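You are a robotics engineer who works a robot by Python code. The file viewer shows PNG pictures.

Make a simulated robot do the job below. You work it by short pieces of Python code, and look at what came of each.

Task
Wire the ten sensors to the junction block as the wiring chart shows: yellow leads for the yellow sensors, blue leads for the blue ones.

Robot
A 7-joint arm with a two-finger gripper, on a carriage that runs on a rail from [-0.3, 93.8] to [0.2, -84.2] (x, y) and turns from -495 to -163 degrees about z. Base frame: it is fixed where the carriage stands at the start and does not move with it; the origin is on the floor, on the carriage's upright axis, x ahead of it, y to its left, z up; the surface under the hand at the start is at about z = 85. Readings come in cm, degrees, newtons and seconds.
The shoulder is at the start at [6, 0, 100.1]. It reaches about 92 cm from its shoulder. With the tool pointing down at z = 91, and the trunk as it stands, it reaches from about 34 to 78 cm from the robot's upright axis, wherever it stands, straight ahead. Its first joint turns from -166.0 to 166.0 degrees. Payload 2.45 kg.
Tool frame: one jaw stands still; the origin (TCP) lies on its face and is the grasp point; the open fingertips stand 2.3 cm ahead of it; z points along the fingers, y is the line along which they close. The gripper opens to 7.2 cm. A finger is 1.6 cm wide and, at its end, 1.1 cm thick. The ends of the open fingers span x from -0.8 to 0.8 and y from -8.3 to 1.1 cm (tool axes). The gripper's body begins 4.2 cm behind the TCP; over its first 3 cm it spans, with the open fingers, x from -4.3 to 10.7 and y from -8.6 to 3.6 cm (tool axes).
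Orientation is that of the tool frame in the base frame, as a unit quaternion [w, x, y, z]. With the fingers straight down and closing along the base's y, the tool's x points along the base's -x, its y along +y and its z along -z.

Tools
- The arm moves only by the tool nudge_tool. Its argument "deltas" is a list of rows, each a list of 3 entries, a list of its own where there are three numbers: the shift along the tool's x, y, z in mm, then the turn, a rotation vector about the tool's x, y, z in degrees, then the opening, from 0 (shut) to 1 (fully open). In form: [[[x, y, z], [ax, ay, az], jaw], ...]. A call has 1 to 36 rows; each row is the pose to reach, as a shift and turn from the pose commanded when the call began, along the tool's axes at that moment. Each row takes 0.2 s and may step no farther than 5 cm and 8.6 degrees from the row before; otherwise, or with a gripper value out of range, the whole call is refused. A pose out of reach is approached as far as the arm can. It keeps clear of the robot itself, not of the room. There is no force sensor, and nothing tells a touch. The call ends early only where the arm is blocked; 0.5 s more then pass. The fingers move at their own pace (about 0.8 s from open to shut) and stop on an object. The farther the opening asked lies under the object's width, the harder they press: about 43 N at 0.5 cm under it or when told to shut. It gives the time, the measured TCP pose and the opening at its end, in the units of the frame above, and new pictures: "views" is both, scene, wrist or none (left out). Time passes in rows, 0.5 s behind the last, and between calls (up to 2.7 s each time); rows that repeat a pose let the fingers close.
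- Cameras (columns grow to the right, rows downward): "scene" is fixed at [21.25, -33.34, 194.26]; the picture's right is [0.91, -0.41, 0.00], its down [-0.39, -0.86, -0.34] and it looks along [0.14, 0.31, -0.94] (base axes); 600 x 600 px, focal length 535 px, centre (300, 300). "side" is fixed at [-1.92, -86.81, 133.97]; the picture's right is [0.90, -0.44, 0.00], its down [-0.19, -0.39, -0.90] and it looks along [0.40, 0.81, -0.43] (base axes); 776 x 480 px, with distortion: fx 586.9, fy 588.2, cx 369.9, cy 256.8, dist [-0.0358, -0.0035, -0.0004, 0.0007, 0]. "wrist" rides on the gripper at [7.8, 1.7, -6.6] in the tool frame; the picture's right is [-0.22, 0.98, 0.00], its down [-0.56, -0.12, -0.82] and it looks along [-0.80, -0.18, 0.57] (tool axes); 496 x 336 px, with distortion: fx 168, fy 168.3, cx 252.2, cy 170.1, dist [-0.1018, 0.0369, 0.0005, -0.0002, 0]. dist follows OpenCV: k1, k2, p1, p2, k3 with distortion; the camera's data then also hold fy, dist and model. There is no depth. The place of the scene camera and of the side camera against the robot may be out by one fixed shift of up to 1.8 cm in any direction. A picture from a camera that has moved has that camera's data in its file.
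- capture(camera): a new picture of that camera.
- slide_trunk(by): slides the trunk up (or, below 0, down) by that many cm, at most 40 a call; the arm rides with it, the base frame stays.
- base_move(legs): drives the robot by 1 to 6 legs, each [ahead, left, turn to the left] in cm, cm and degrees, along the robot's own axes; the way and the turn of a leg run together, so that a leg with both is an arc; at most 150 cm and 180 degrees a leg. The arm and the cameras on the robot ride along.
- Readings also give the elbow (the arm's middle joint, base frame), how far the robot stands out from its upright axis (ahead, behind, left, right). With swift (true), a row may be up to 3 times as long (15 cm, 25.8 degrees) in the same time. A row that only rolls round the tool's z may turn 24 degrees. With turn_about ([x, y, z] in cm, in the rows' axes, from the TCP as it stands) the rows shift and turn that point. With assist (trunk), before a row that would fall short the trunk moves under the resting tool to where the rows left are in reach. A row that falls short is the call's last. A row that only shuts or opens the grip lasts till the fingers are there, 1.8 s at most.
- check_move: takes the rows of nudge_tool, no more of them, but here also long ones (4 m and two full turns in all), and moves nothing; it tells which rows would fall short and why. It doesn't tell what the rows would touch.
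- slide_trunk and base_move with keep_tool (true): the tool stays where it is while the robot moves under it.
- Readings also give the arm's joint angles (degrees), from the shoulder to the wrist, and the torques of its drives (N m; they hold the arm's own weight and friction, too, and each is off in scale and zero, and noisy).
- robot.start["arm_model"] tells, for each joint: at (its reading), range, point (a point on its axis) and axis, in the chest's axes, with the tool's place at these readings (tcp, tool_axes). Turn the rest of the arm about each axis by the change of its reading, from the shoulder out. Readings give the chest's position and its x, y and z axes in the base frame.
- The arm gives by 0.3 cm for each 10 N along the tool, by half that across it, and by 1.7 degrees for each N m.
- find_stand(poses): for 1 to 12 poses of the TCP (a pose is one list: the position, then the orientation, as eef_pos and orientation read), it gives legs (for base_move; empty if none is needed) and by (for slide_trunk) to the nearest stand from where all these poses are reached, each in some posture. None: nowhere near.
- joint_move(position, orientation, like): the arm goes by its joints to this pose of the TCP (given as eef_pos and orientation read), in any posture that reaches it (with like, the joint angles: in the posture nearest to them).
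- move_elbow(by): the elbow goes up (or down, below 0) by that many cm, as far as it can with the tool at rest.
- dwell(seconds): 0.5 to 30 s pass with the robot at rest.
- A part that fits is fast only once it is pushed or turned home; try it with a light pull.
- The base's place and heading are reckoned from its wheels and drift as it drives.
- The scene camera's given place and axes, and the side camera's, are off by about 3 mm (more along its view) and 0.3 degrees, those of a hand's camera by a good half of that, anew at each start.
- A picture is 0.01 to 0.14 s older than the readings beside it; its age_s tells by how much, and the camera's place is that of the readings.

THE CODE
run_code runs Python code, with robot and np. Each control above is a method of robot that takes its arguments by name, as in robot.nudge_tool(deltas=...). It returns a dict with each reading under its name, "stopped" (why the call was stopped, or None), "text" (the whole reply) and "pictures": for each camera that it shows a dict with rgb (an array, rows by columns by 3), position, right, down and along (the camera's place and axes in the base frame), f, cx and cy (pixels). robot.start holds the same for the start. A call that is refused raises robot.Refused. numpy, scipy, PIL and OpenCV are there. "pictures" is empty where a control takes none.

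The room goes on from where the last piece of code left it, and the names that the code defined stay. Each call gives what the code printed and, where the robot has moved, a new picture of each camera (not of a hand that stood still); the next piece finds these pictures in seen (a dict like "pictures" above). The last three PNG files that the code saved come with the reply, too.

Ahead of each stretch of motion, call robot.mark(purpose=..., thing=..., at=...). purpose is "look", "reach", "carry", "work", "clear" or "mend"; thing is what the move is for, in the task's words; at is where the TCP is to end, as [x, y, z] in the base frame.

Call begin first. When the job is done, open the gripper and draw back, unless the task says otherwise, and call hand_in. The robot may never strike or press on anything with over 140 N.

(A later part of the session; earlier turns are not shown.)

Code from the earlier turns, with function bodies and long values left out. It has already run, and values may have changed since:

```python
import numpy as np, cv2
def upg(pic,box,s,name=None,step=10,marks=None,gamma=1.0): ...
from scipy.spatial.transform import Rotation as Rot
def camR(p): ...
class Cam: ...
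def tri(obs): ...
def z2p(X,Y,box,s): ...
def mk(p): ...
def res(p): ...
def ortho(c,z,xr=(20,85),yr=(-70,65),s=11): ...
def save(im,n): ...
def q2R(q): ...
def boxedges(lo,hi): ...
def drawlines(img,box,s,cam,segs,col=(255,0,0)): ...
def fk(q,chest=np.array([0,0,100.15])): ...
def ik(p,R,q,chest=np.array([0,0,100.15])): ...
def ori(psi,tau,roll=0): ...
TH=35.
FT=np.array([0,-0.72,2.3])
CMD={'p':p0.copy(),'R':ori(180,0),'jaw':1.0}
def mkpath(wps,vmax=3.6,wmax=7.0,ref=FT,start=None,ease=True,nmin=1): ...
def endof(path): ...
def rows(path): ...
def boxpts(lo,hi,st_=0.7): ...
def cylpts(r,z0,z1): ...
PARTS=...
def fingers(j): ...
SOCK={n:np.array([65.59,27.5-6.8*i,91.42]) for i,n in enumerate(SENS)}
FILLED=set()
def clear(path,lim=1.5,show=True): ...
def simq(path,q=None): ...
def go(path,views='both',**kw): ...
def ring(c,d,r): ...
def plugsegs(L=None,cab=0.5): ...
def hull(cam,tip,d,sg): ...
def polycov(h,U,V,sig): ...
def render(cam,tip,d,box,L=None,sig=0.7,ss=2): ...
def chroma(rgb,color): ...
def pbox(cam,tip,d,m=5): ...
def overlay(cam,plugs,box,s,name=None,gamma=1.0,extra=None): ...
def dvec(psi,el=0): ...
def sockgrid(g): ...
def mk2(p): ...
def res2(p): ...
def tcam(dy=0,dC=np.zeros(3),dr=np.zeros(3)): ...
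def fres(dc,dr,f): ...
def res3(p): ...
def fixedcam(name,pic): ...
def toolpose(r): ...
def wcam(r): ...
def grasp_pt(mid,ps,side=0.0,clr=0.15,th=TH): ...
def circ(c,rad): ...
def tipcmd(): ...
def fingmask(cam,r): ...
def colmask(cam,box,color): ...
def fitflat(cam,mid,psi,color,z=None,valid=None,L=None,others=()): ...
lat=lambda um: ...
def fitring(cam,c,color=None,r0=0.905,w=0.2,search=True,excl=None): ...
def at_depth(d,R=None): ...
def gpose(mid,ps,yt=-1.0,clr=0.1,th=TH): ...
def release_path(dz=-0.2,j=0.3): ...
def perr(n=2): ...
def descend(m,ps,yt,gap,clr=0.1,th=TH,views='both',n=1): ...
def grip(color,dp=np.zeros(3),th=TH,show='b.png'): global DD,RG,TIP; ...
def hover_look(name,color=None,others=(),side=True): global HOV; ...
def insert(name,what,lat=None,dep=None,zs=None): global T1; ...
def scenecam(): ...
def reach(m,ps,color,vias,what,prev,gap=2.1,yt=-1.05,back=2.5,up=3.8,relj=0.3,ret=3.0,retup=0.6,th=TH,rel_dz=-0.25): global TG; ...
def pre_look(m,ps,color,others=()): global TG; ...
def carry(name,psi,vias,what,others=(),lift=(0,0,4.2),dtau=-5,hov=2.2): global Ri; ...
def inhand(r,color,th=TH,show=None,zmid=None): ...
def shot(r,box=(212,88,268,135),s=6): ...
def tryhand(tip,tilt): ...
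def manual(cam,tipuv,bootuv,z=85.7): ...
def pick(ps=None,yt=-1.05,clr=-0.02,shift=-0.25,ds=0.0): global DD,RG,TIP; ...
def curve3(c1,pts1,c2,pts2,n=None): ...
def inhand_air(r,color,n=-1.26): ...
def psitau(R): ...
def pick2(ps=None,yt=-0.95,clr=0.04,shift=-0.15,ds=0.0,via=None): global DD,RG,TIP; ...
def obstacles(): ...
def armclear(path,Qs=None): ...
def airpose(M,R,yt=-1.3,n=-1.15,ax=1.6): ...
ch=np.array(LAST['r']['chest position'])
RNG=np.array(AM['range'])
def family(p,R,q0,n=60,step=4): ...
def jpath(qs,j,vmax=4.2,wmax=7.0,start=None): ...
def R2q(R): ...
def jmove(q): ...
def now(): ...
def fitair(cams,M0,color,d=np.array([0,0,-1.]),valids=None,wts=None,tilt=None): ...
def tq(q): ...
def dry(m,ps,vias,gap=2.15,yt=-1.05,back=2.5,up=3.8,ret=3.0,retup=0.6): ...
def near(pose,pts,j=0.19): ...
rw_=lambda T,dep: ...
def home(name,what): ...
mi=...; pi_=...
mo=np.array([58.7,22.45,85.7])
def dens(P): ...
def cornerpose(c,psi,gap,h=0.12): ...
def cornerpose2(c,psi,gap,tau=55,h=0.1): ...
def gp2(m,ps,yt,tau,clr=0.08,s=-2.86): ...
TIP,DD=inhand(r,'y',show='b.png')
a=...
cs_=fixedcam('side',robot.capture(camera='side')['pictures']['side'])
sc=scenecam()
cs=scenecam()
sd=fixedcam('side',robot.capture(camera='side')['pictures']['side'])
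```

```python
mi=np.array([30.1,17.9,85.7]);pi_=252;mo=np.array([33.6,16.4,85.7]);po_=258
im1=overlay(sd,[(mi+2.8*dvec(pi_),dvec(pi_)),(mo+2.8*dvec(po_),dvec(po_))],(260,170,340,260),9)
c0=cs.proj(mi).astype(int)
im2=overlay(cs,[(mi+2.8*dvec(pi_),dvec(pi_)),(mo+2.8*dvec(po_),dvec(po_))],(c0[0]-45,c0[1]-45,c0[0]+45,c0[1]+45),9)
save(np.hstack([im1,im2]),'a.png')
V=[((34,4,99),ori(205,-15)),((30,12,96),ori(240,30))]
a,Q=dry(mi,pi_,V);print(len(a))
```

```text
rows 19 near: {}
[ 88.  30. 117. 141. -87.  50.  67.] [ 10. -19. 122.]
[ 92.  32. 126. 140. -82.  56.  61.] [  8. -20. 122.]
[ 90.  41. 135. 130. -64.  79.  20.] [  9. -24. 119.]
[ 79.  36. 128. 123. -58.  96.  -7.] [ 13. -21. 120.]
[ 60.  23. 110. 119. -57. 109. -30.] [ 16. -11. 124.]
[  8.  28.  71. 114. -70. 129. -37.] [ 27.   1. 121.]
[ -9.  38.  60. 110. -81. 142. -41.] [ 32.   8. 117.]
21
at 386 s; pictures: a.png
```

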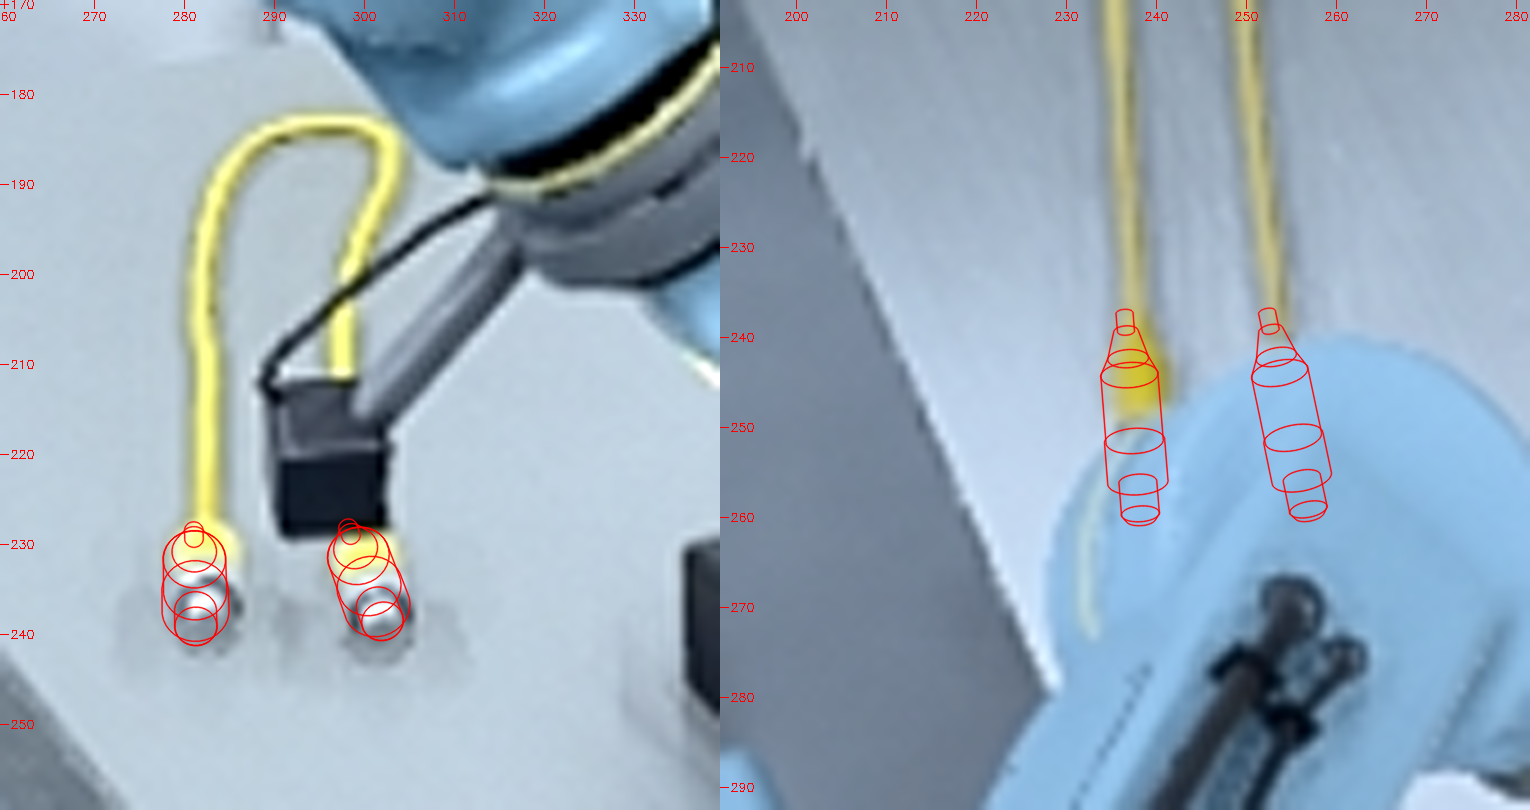

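```python
mi=np.array([30.25,18.1,85.7])
reach(mi,252,'y',V,'yellow lead for ZONE B, first plug','yellow lead of PICK in port 7',gap=2.15,ret=3.0)
```

```text
rows 19 near: {}
every row is in reach [-10.  38.  60. 109. -81. 142. -41.]
t 386.9 pos [40.46  2.69 92.76] err [0.052 0.049 0.108] rot [ 0.   -0.17  0.08] gap 2.11 q [87.8, 29.5, 117.2, 141.5, -87.1, 49.8, 68.3] tq [0.63, -4.86, 1.42, -6.12, -0.6, -0.45, 0.31] chest 86.07 
t 391.6 pos [30.35 22.22 90.89] err [-0.133  0.006  0.115] rot [-0.13 -0.13  0.09] gap 2.11 q [-10.2, 38.1, 59.2, 109.4, -80.6, 141.0, -40.5] tq [0.07, -14.88, 3.45, -4.84, 0.18, 0.28, 0.53] chest 86.23 
plug [30.414 17.977 85.7  ] 251.5 e 0.08 moved [ 0.164 -0.123]
at 392 s; pictures: scene, wrist, side, a.png
```

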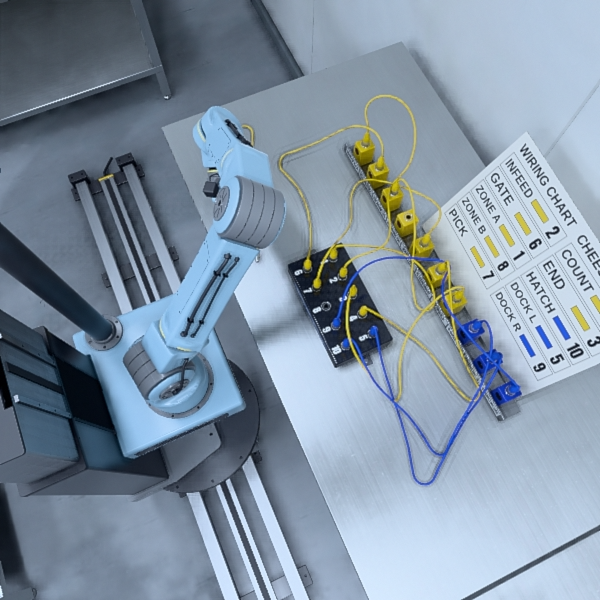

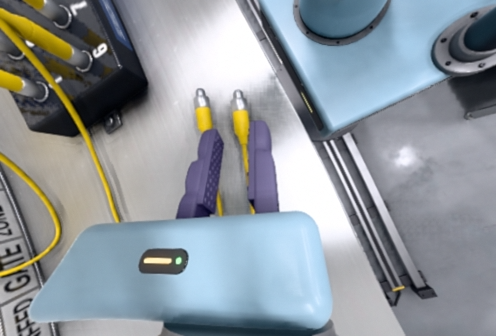

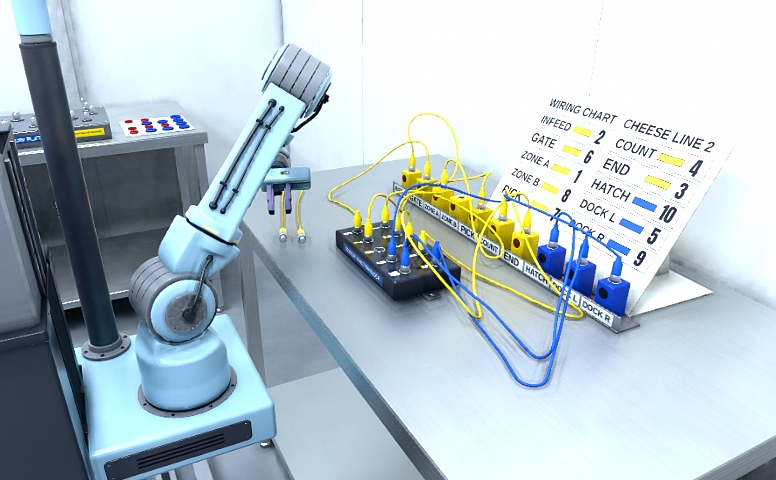

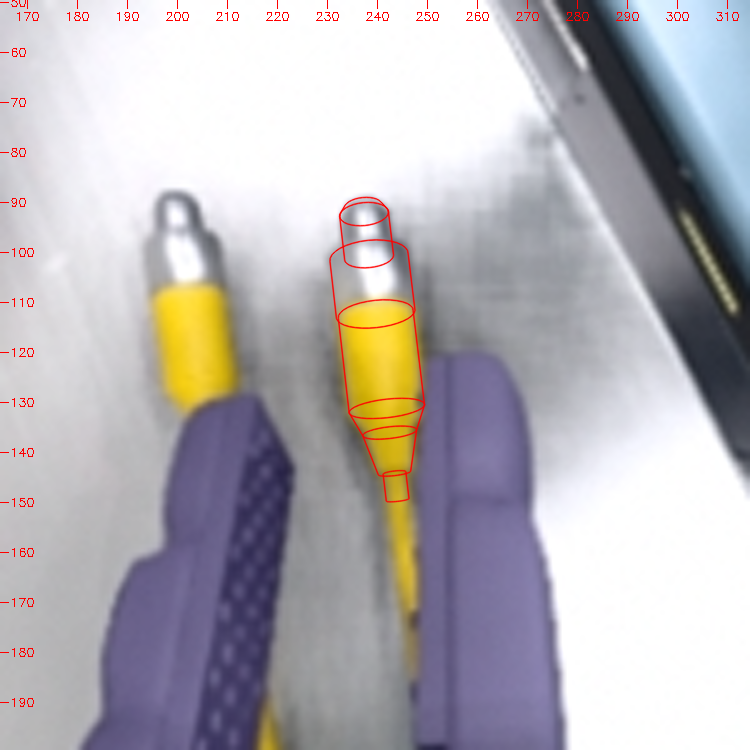

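```python
pick(clr=0.04)
cs=scenecam();save(ortho(cs,96,xr=(35,80),yr=(-20,40),s=18),'a.png')
```

```text
rows 4 near: {('fing', 'table'): (0.1, 3)}
t 393.6 pos [30.02 19.59 86.98] err [-0.185 -0.039  0.155] rot [-0.33  0.04 -0.23] gap 1.33 q [-6.2, 41.9, 61.3, 115.7, -77.1, 132.1, -30.1] tq [0.61, -14.93, 2.27, -3.83, -0.5, -0.2, 0.5] chest 86.11 
in hand mid [-0.243 -0.734  1.969] dir [ 0.569 -0.004  0.822] e 0.08 tcp z 87.03 n -1.33 axial 1.47
TIP [ 1.351 -0.71   4.271]
at 394 s; pictures: scene, wrist, side, b.png, a.png
```

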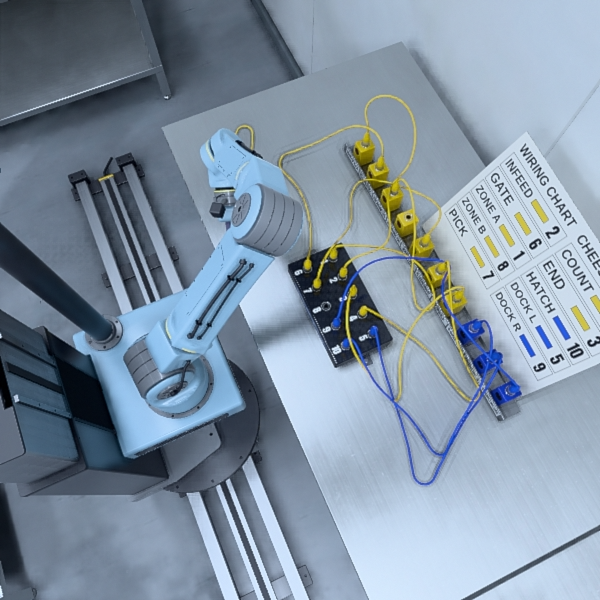

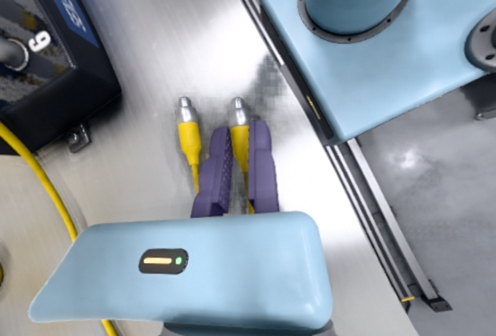

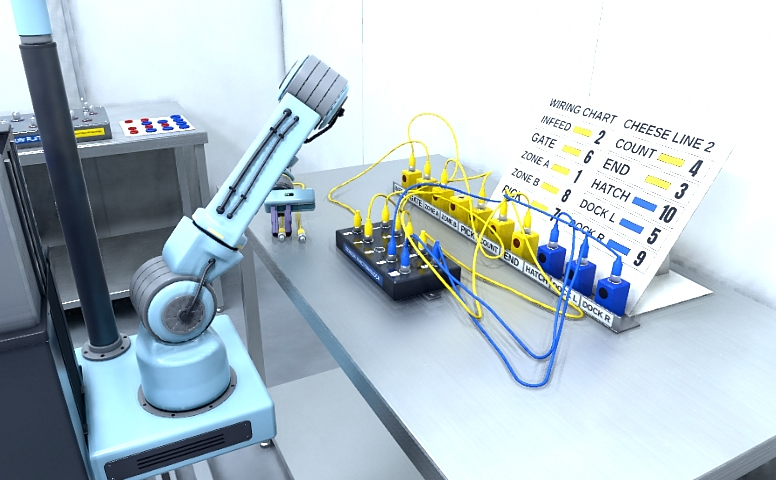

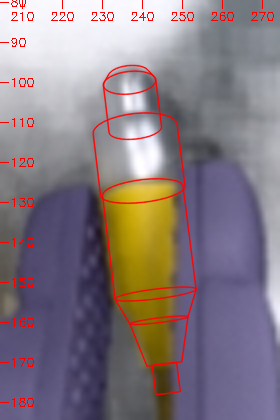

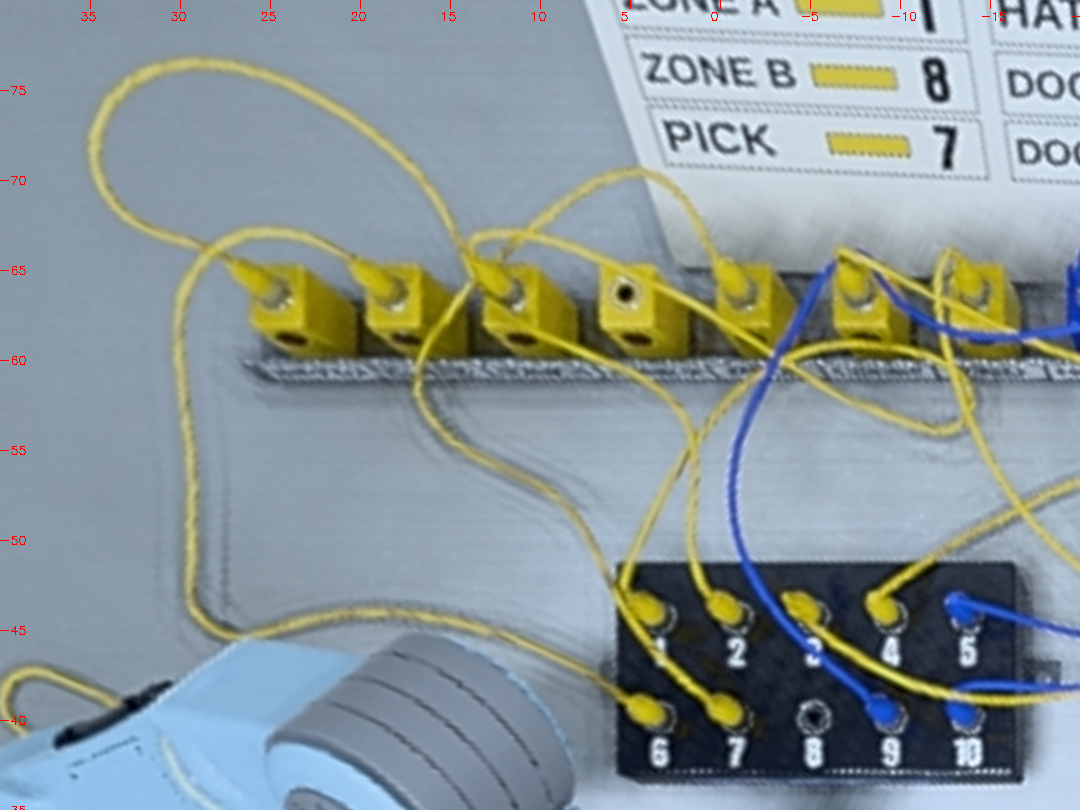

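```python
sd=fixedcam('side',robot.capture(camera='side')['pictures']['side'])
S=SOCK['ZONE B']
pl=[(S+np.array([0,0,2.2]),np.array([0,0,-1.]))]
c0=cs.proj(S).astype(int)
save(overlay(cs,pl,(c0[0]-95,c0[1]-60,c0[0]+55,c0[1]+70),7),'a.png')
save(overlay(sd,pl,(350,140,520,250),7),'b.png')
```

```text
at 394 s; pictures: a.png, b.png
```

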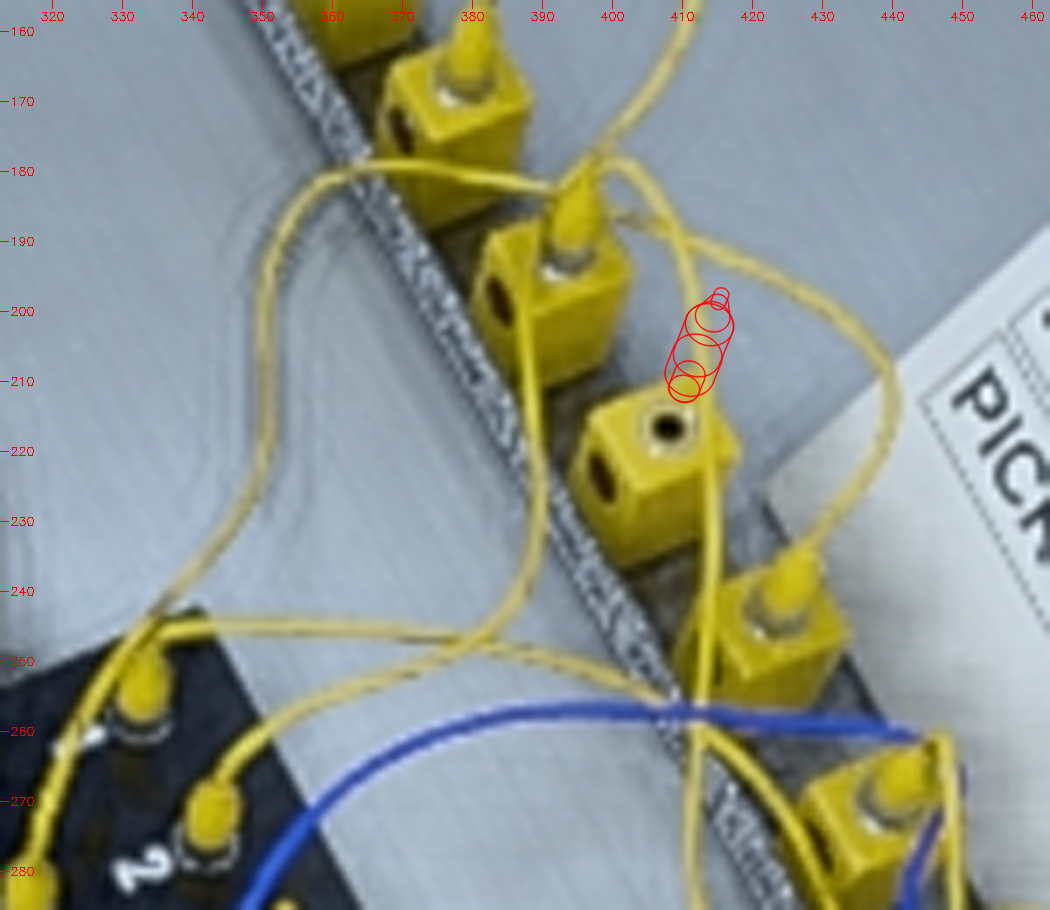

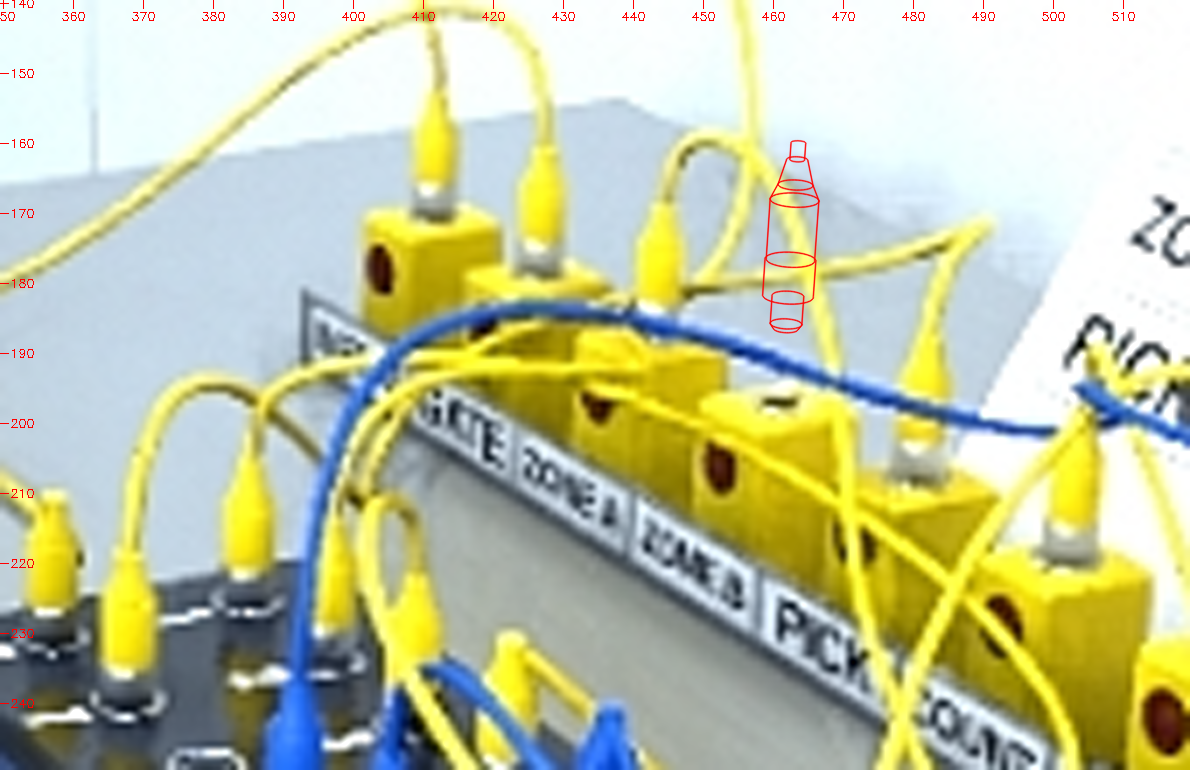

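```python
print('zoneA',curve3(cs,[(404,180),(409,188),(412,200),(414,212),(414.5,225),(414,240),(413,255)],sd,[(445,166),(450,159),(457,161),(463,170),(467,183),(470,197),(471,212),(474,227),(478,242)]))
print('infeed',curve3(cs,[(388,205),(389,218),(389,232),(384,244),(370,251),(355,256),(347,263)],sd,[(398,215),(403,202),(411,194),(423,192),(440,193),(443,190)]))
print('port1',curve3(cs,[(340,245),(355,245),(370,246),(385,248),(400,253),(414,261)],sd,[(386,203),(391,194),(402,191),(418,191),(435,195),(455,203),(472,213),(490,227)]))
print('blue',curve3(cs,[(352,277),(360,269),(375,261),(395,257),(415,257),(435,260)],sd,[(392,232),(395,210),(403,193),(415,185),(435,184),(455,189),(475,196),(500,201)]))
def dryc(name,psi,vias,lift=(0,0,4.2),dtau=-5,hov=2.2):
    tip0=tipcmd();S=SOCK[name];Ri=ori(psi,-TH);R0_=CMD['R']
    Rl=Rot.from_rotvec(R0_[:,1]*np.radians(dtau)).as_matrix()@R0_
    a=mkpath([(tip0+np.array(lift),Rl,0)]+[(p,R,0) for p,R in vias]+[(S+np.array([0,0,hov]),Ri,0)],ref=TIP);clear(a,2.5);Q=simq(a)
    for (p,R,j),q in zip(a,Q): print((p+R@TIP).round(1),np.round(q))
    return a
VC=[((31,15,97),ori(252,25)),((39,16,106.5),ori(232,-14)),((53,10,104),ori(186,-33)),((62,7.6,96.5),ori(178,-35))]
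a=dryc('ZONE B',178,VC)
```

```text
zoneA [[array([66.1, 12.3, 97.9])], [array([66. , 10.1, 98.2])], [array([65.4,  7.5, 98. ])], [array([65. ,  5.4, 96.7])], [array([64.2,  3.2, 95.5])], [array([62.5,  0.3, 95.6])], [array([60.5, -2.7, 96.1]), array([61.7, -1.8, 93.1]), array([62.8, -0.9, 90.4])]]
infeed [[array([63.3, 11.6, 91. ])], [array([61.3,  8. , 92.7])], [array([59.2,  4.4, 94.4])], [array([56.8,  2.2, 94.9])], [array([53.1,  1.6, 96.1])], [array([50.1,  2. , 95.6])], [array([48.5,  2. , 93.6])]]
port1 [[array([48.5,  5.6, 95.2])], [array([51. ,  4. , 95.9])], [array([53.7,  2.7, 95.7])], [array([56.6,  1.4, 94.7])], [array([59.4, -0.4, 93.4])], [array([61.8, -2.6, 91.7])]]
blue [[array([46.7, -2.8, 98.7])], [array([48.7, -2.1, 99.1])], [array([52.1, -1.8, 98.9])], [array([56.5, -2.2, 97.6])], [array([60.8, -3.2, 95.8])], [array([64.5, -5.1, 94.7])]]
rows 26 near: {('fing', 'table'): (0.81, 0)}
[29.5 15.4 86.3] [ -5.  41.  62. 116. -77. 132. -31.]
[29.5 15.4 88.4] [ -3.  37.  64. 115. -77. 133. -34.]
[29.6 15.3 91.3] [  2.  32.  68. 113. -74. 132. -38.]
[29.9 15.2 93.4] [  9.  27.  73. 113. -71. 127. -41.]
[30.4 15.1 95.1] [ 17.  23.  79. 112. -67. 122. -43.]
[30.9 15.  96.8] [ 27.  19.  86. 111. -62. 117. -45.]
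[31.6 15.1 98.6] [ 39.  16.  94. 109. -57. 113. -47.]
[ 32.5  15.2 100.4] [ 49.  16. 102. 106. -54. 110. -46.]
[ 33.6  15.4 102.2] [ 55.  19. 108. 104. -53. 108. -43.]
[ 34.8  15.6 103.8] [ 58.  21. 112. 102. -52. 105. -40.]
[ 36.2  15.8 105.2] [ 61.  23. 114. 100. -51. 102. -35.]
[ 37.7  16.  106.2] [ 63.  24. 116.  99. -50.  97. -30.]
[ 39.6  16.  106.5] [ 64.  24. 116.  99. -50.  91. -24.]
[ 41.3  15.5 106.4] [ 67.  24. 116. 100. -50.  86. -18.]
[ 42.9  14.9 106.2] [ 69.  23. 116. 101. -50.  81. -11.]
[ 44.5  14.1 106. ] [ 71.  22. 115. 102. -50.  77.  -5.]
[ 46.2  13.2 105.7] [ 72.  21. 114. 102. -50.  73.   1.]
[ 47.9  12.3 105.3] [ 73.  19. 111. 103. -50.  69.   7.]
[ 50.   11.2 104.8] [ 71.  17. 105. 102. -49.  64.  13.]
[ 52.8  10.1 104.1] [ 64.  14.  93. 101. -48.  60.  17.]
[ 55.7   9.1 102.4] [ 52.  15.  80. 100. -51.  57.  23.]
[ 58.3   8.4 100.1] [ 43.  19.  72. 100. -57.  55.  30.]
[60.7  7.8 97.6] [ 38.  22.  66.  99. -62.  54.  35.]
[63.3  7.4 95.4] [ 33.  26.  62.  97. -67.  53.  37.]
[65.1  7.2 94. ] [ 31.  29.  59.  95. -69.  53.  38.]
[65.8  7.2 93.5] [ 30.  30.  59.  94. -70.  53.  38.]
at 394 s; pictures: none, as the robot has not moved
```

```python
VC=[((31,15,97),ori(252,25)),((39,16,106.5),ori(232,-14)),((52.5,10.3,103.3),ori(187,-33)),((61.2,7.6,95.3),ori(178,-35))]
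carry('ZONE B',178,VC,'yellow lead, first plug to sensor ZONE B')
```

```text
rows 26 near: {('fing', 'table'): (0.81, 0)}
every row is in reach [ 29.  31.  58.  94. -70.  53.  38.]
t 399.3 pos [64.71  7.99 97.76] err [-0.001 -0.014  0.045] rot [-0.21 -0.05  0.01] gap 1.33 q [31.9, 33.1, 63.7, 94.1, -75.6, 56.2, 40.0] tq [0.72, -16.37, 3.52, -6.59, -0.6, -0.72, 0.28] chest 86.16 
  ZONE B [65.742  7.169 91.31 ] d [-0.048 -0.031] r 0.869 e 19.6
tip [66.021  7.215 93.441] socket-tip [-0.28  -0.047 -2.131] lat -0.05 depth -0.278
at 400 s; pictures: scene, wrist, side, a.png
```

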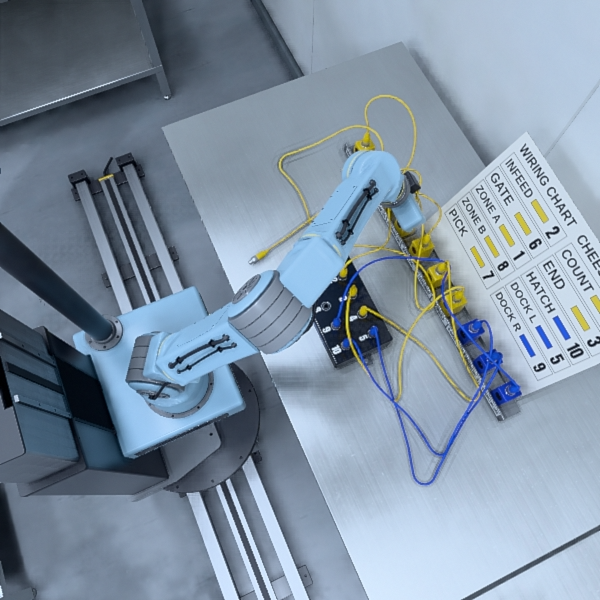

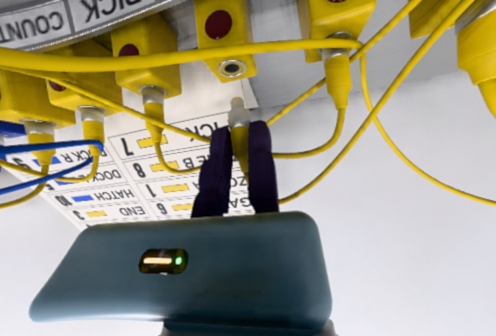

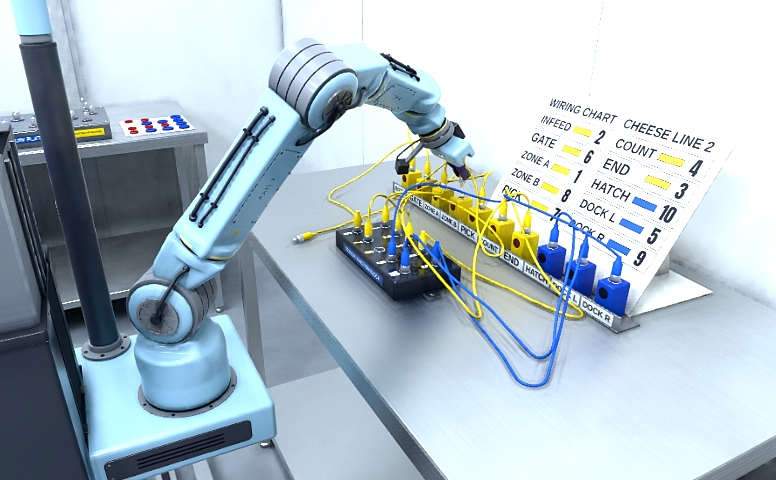

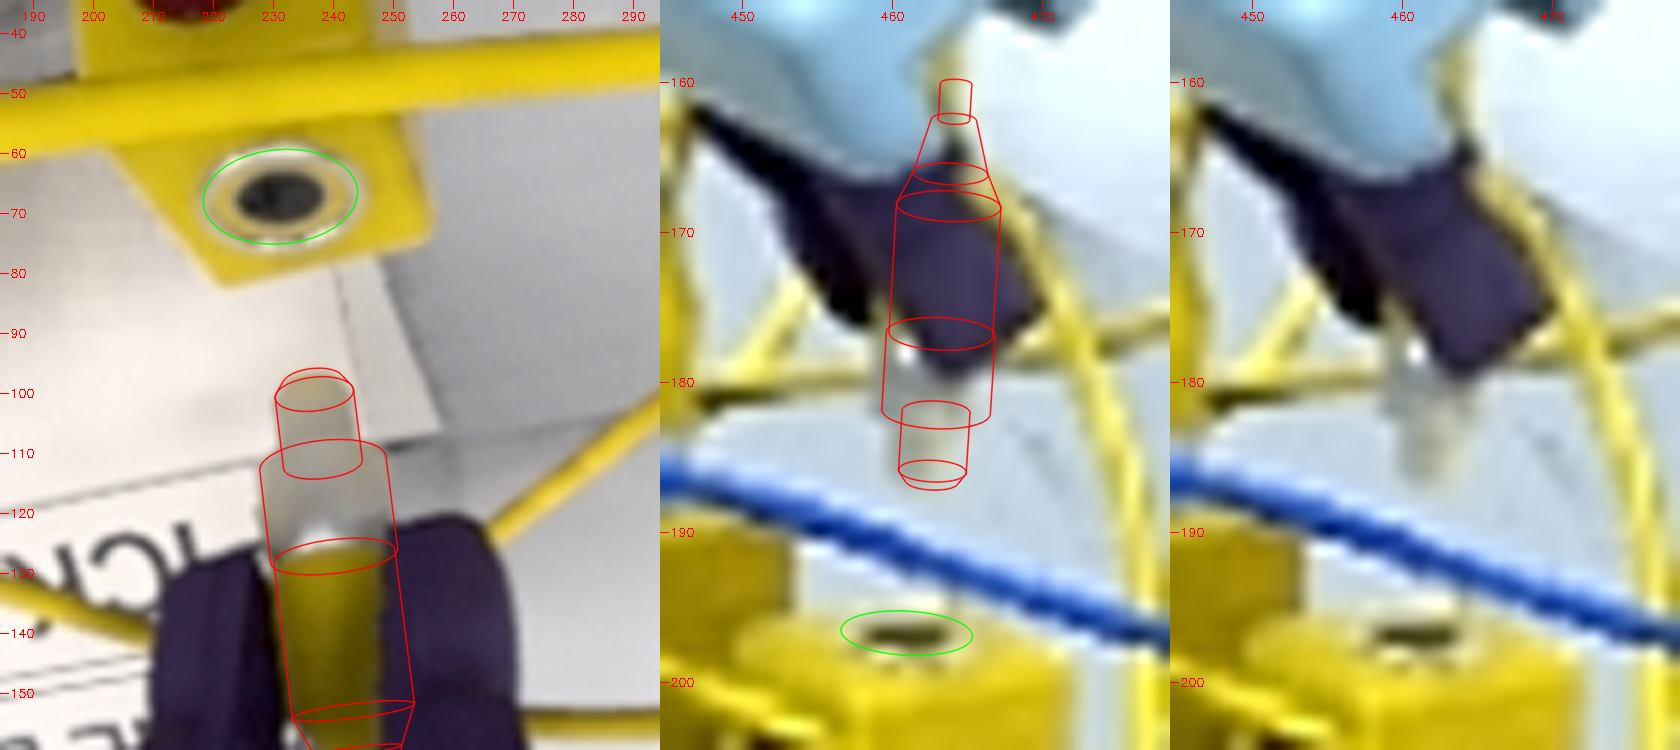

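```python
insert('ZONE B','yellow lead in sensor ZONE B',lat=-0.02,dep=-0.22)
```

```text
corr lat -0.02 dep -0.22 dz -2.13
t 400.8 pos [64.62  7.91 95.3 ] err [ 0.13  -0.082  0.267] rot [-0.22 -0.52  0.01] gap 1.33 q [31.3, 33.6, 61.7, 97.5, -77.9, 52.2, 45.3] tq [-0.43, -14.72, 2.81, -4.7, -0.01, -0.21, 0.33] chest 86.16 
depth 0.23
t 402.1 pos [64.43  7.98 94.5 ] err [-0.06  -0.012  0.667] rot [-0.41 -0.99  0.19] gap 1.33 q [30.9, 33.7, 60.8, 98.6, -79.2, 50.8, 47.5] tq [-1.35, -9.83, 0.89, 0.77, 1.09, 0.58, 0.36] chest 86.18 
depth 1.0
t 403.2 pos [64.56  8.04 94.7 ] err [ 0.07   0.048 -0.083] rot [-0.03 -0.06  0.19] gap 1.33 q [31.0, 33.9, 61.1, 97.9, -77.8, 51.7, 45.7] tq [0.13, -18.62, 5.27, -8.68, -0.78, -0.79, 0.26] chest 86.08 
depth 0.98
at 403 s; pictures: scene, wrist, side, a.png
```

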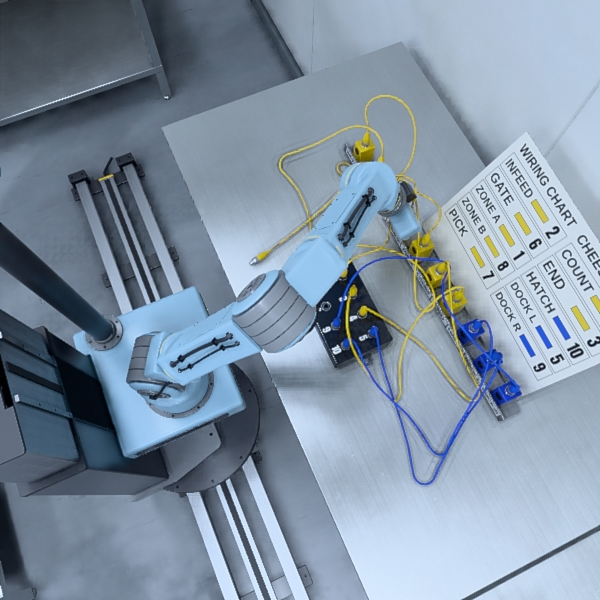

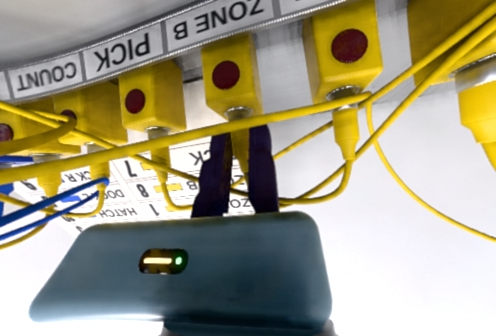

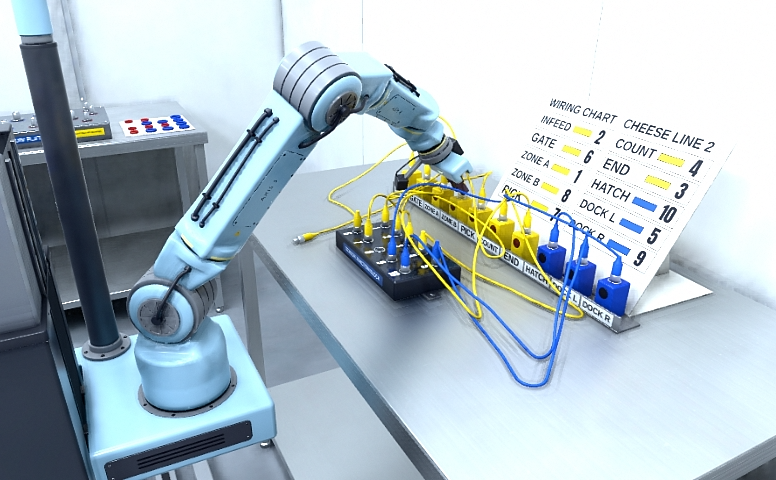

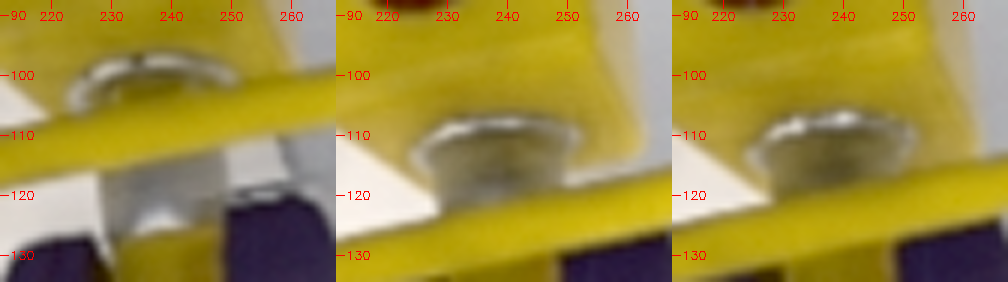

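```python
cs=scenecam();sd=fixedcam('side',robot.capture(camera='side')['pictures']['side'])
m0,p0=manual(cs,(250,263.5),(270,249.5));print(m0,p0)
m1,p1,e=fitflat(cs,m0,p0,'y',z=85.7);print('scene',m1,p1,e)
m2,p2,e=fitflat(sd,m1,p1,'y',z=85.7);print('side',m2,p2,e)
pl=[(m1+2.8*dvec(p1),dvec(p1))]
save(np.hstack([overlay(cs,pl,(240,200,330,290),8),overlay(sd,pl,(280,180,370,270),8)]),'a.png')
save(ortho(cs,85.7,xr=(20,75),yr=(-15,50),s=15),'b.png')
```

```text
len 5.46
[34.172 14.165 85.7  ] 193.70251836320148
scene [33.87  14.074 85.7  ] 191.8141169721502 0.1632669305023351
side [34.076 14.485 85.7  ] 182.83028124634404 0.17610115252742484
at 403 s; pictures: a.png, b.png
```

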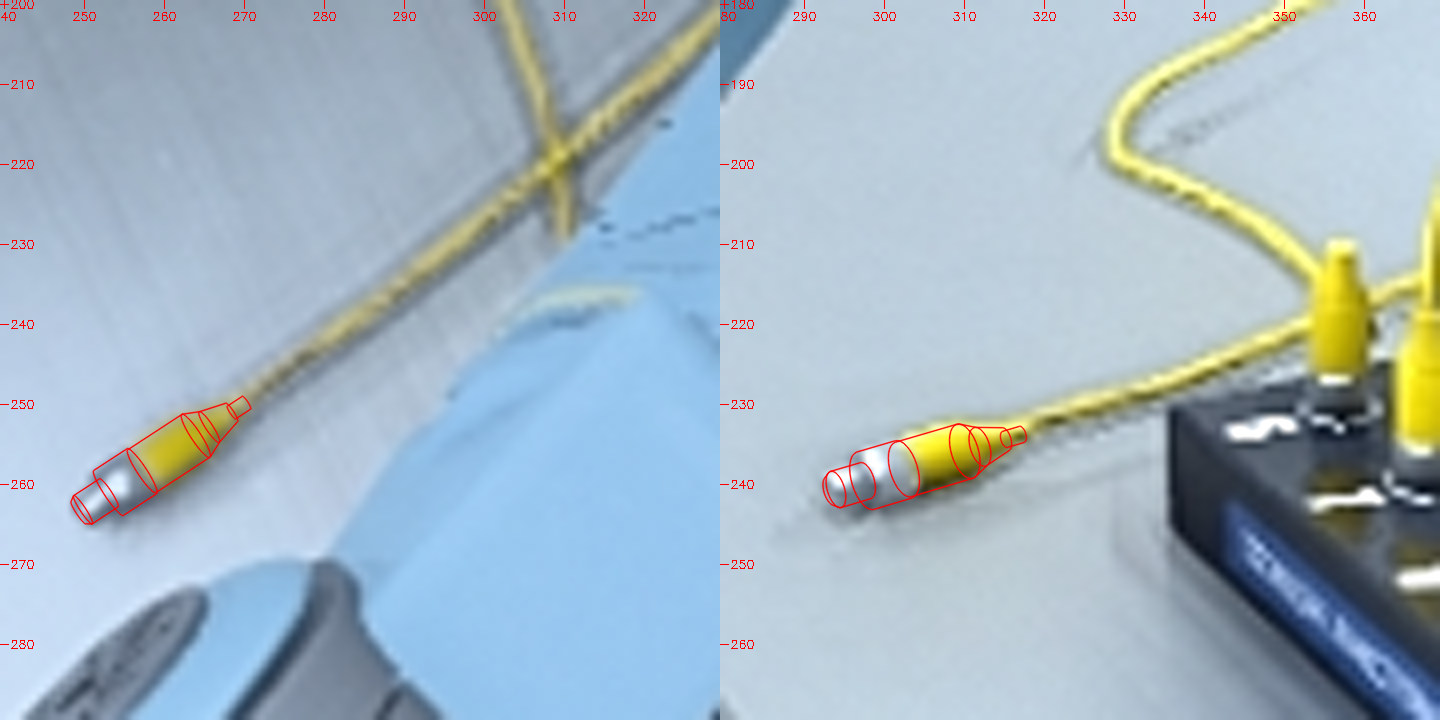

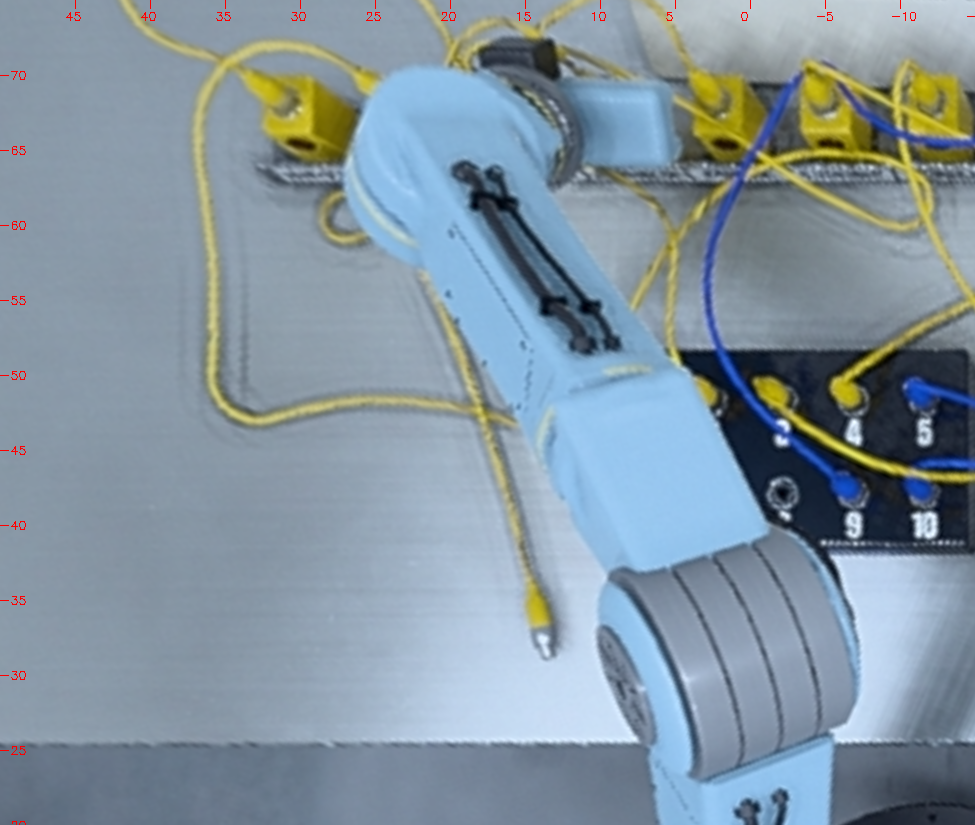

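```python
mF=np.array([33.8,13.95,85.7])
for tau in (30,40,45,55):
    for ps in (192,200,208,216,224,235):
        g,Rg=gp2(mF,ps,-1.05,tau,0.1,0)
        o=clear([(g-Rg@FT,Rg,0.3)],3.0,show=False)
        print(tau,ps,{k:v[0] for k,v in o.items() if k[1]!='table'})
print('gate',curve3(cs,[(302,200),(307,213),(310,226)],sd,[(329,199),(338,203),(347,209),(354,214),(357,211)]))
print('own',curve3(cs,[(275,246),(290,235),(305,223),(320,208)],sd,[(318,233),(335,228),(352,220),(366,214),(380,208)]))
save(upg(sd.rgb,(370,90,510,220),7),'a.png')
```

```text
30 192 {('body', 'block'): 1.82, ('body', 'plug_6'): 2.34}
30 200 {('body', 'block'): 1.32, ('body', 'plug_6'): 1.83}
30 208 {('body', 'block'): 1.28, ('body', 'plug_6'): 2.08}
30 216 {('body', 'block'): 1.28, ('body', 'plug_6'): 2.4}
30 224 {('body', 'block'): 1.46, ('body', 'plug_6'): 2.53}
30 235 {('body', 'block'): 2.21, ('body', 'plug_6'): 2.39}
40 192 {('body', 'block'): 0.67, ('body', 'plug_6'): 1.22}
40 200 {('body', 'block'): 0.44, ('body', 'plug_6'): 1.56}
40 208 {('body', 'block'): 0.44, ('body', 'plug_6'): 2.08}
40 216 {('body', 'block'): 0.56, ('body', 'plug_6'): 2.4}
40 224 {('body', 'block'): 1.26, ('body', 'plug_6'): 2.54}
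40 235 {('body', 'block'): 2.22, ('body', 'plug_6'): 2.54}
45 192 {('body', 'block'): 0.17, ('body', 'plug_6'): 0.92}
45 200 {('body', 'block'): -0.02, ('body', 'plug_6'): 1.57}
45 208 {('body', 'block'): -0.02, ('body', 'plug_6'): 2.08}
45 216 {('body', 'block'): 0.49, ('body', 'plug_6'): 2.41}
45 224 {('body', 'block'): 1.23, ('body', 'plug_6'): 2.53}
45 235 {('body', 'block'): 2.28, ('body', 'plug_6'): 2.79}
55 192 {('body', 'block'): -0.69, ('body', 'plug_6'): 0.88}
55 200 {('body', 'block'): -0.93, ('body', 'plug_6'): 1.57}
55 208 {('body', 'block'): -0.24, ('body', 'plug_6'): 2.08}
55 216 {('body', 'block'): 0.46, ('body', 'plug_6'): 2.4}
55 224 {('body', 'block'): 1.25, ('body', 'plug_6'): 2.61}
55 235 {('body', 'block'): 2.44}
gate [[array([48.4, 23.6, 84.9])], [array([47.5, 19. , 87.1])], []]
own [[array([37.9, 15.1, 85.6])], [array([42. , 16.2, 85.8])], [array([46.2, 17.3, 86.3])], [array([50.9, 19.4, 86.2])]]
at 403 s; pictures: a.png
```

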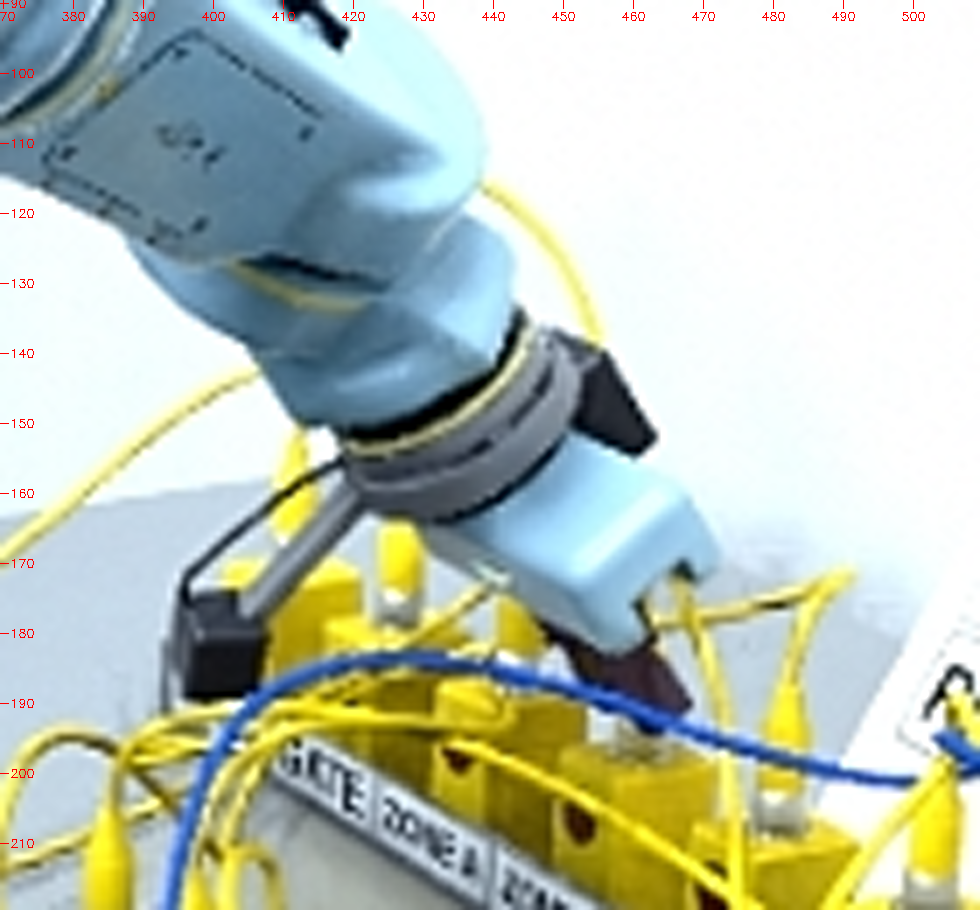

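```python
print(RNG,SOCK['8'],SOCK['7'])
rel=release_path(-0.25,0.3);e0=endof(rel);f0=e0['p']+e0['R']@FT
def appr(ps,tau,m=mF,vias=None):
    g,Rg=gp2(m,ps,-1.05,tau,0.1,0)
    return mkpath([(f0-3*e0['R'][:,2]+np.array([0,0,0.8]),e0['R'],0.3)]+(vias or [((55,11,103),ori(185,-25),0.3),((42,16,99),ori(ps,10),0.3)])+[(g+np.array([0,0,3.8])-2*dvec(ps),Rg,0.3),(g,Rg,0.3)],start=e0)
for ps,tau in ((192,35),(192,40),(192,45),(200,40),(205,50),(205,55),(215,55),(225,55)):
    a=appr(ps,tau);Q=simq(rel+a);T=fk(Q[-1],ch)
    print(ps,tau,len(a),Q[-1].round(0),'max',np.abs(Q).max(0).round(0),robot.check_move(deltas=rows((rel+a)[:36]))['text'][:200])
for k,v in PARTS.items(): print(k,v.min(0),v.max(0))
```

```text
[[-164.  164.]
 [ -84.  118.]
 [-147.  147.]
 [   2.  147.]
 [-164.  164.]
 [-164.  164.]
 [-172.  172.]] [41.72 -3.09 88.7 ] [41.72  1.51 88.7 ]
192 35 18 [ 29.  35.  73. 123. -40.  92.  16.] max [ 45.  35.  82. 123.  78. 108.  46.] every row is in reach
192 40 19 [ 27.  37.  71. 121. -41.  97.  15.] max [ 44.  37.  82. 121.  78. 112.  46.] every row is in reach
192 45 19 [ 25.  40.  69. 119. -41. 102.  13.] max [ 45.  40.  82. 119.  78. 116.  46.] every row is in reach
200 40 19 [ 25.  37.  71. 121. -45. 101.   8.] max [ 45.  37.  82. 121.  78. 115.  46.] every row is in reach
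205 50 21 [ 19.  41.  66. 117. -50. 113.   0.] max [ 45.  41.  83. 117.  78. 127.  46.] every row is in reach
205 55 21 [ 17.  43.  64. 116. -51. 118.  -2.] max [ 45.  43.  83. 116.  78. 133.  46.] every row is in reach
215 55 22 [ 14.  43.  63. 116. -58. 122. -10.] max [ 45.  43.  85. 116.  78. 137.  46.] every row is in reach
225 55 23 [ 11.  42.  63. 117. -65. 126. -17.] max [ 46.  42.  86. 117.  78. 139.  46.] every row is in reach
body [-2.1 -8.6 -7.8] [ 2.1  2.6 -4.2]
conn [-4.3 -1.5 -8.6] [-2.   1.5 -6.8]
flange [ -3.7  -3.7 -14. ] [ 3.7  3.7 -8. ]
cam [ 6.669  0.105 -9.442] [11.251  3.817 -5.411]
wrist [ -5.705  -5.665 -23.964] [  5.695   5.785 -12.48 ]
at 403 s; pictures: scene, wrist, side
```

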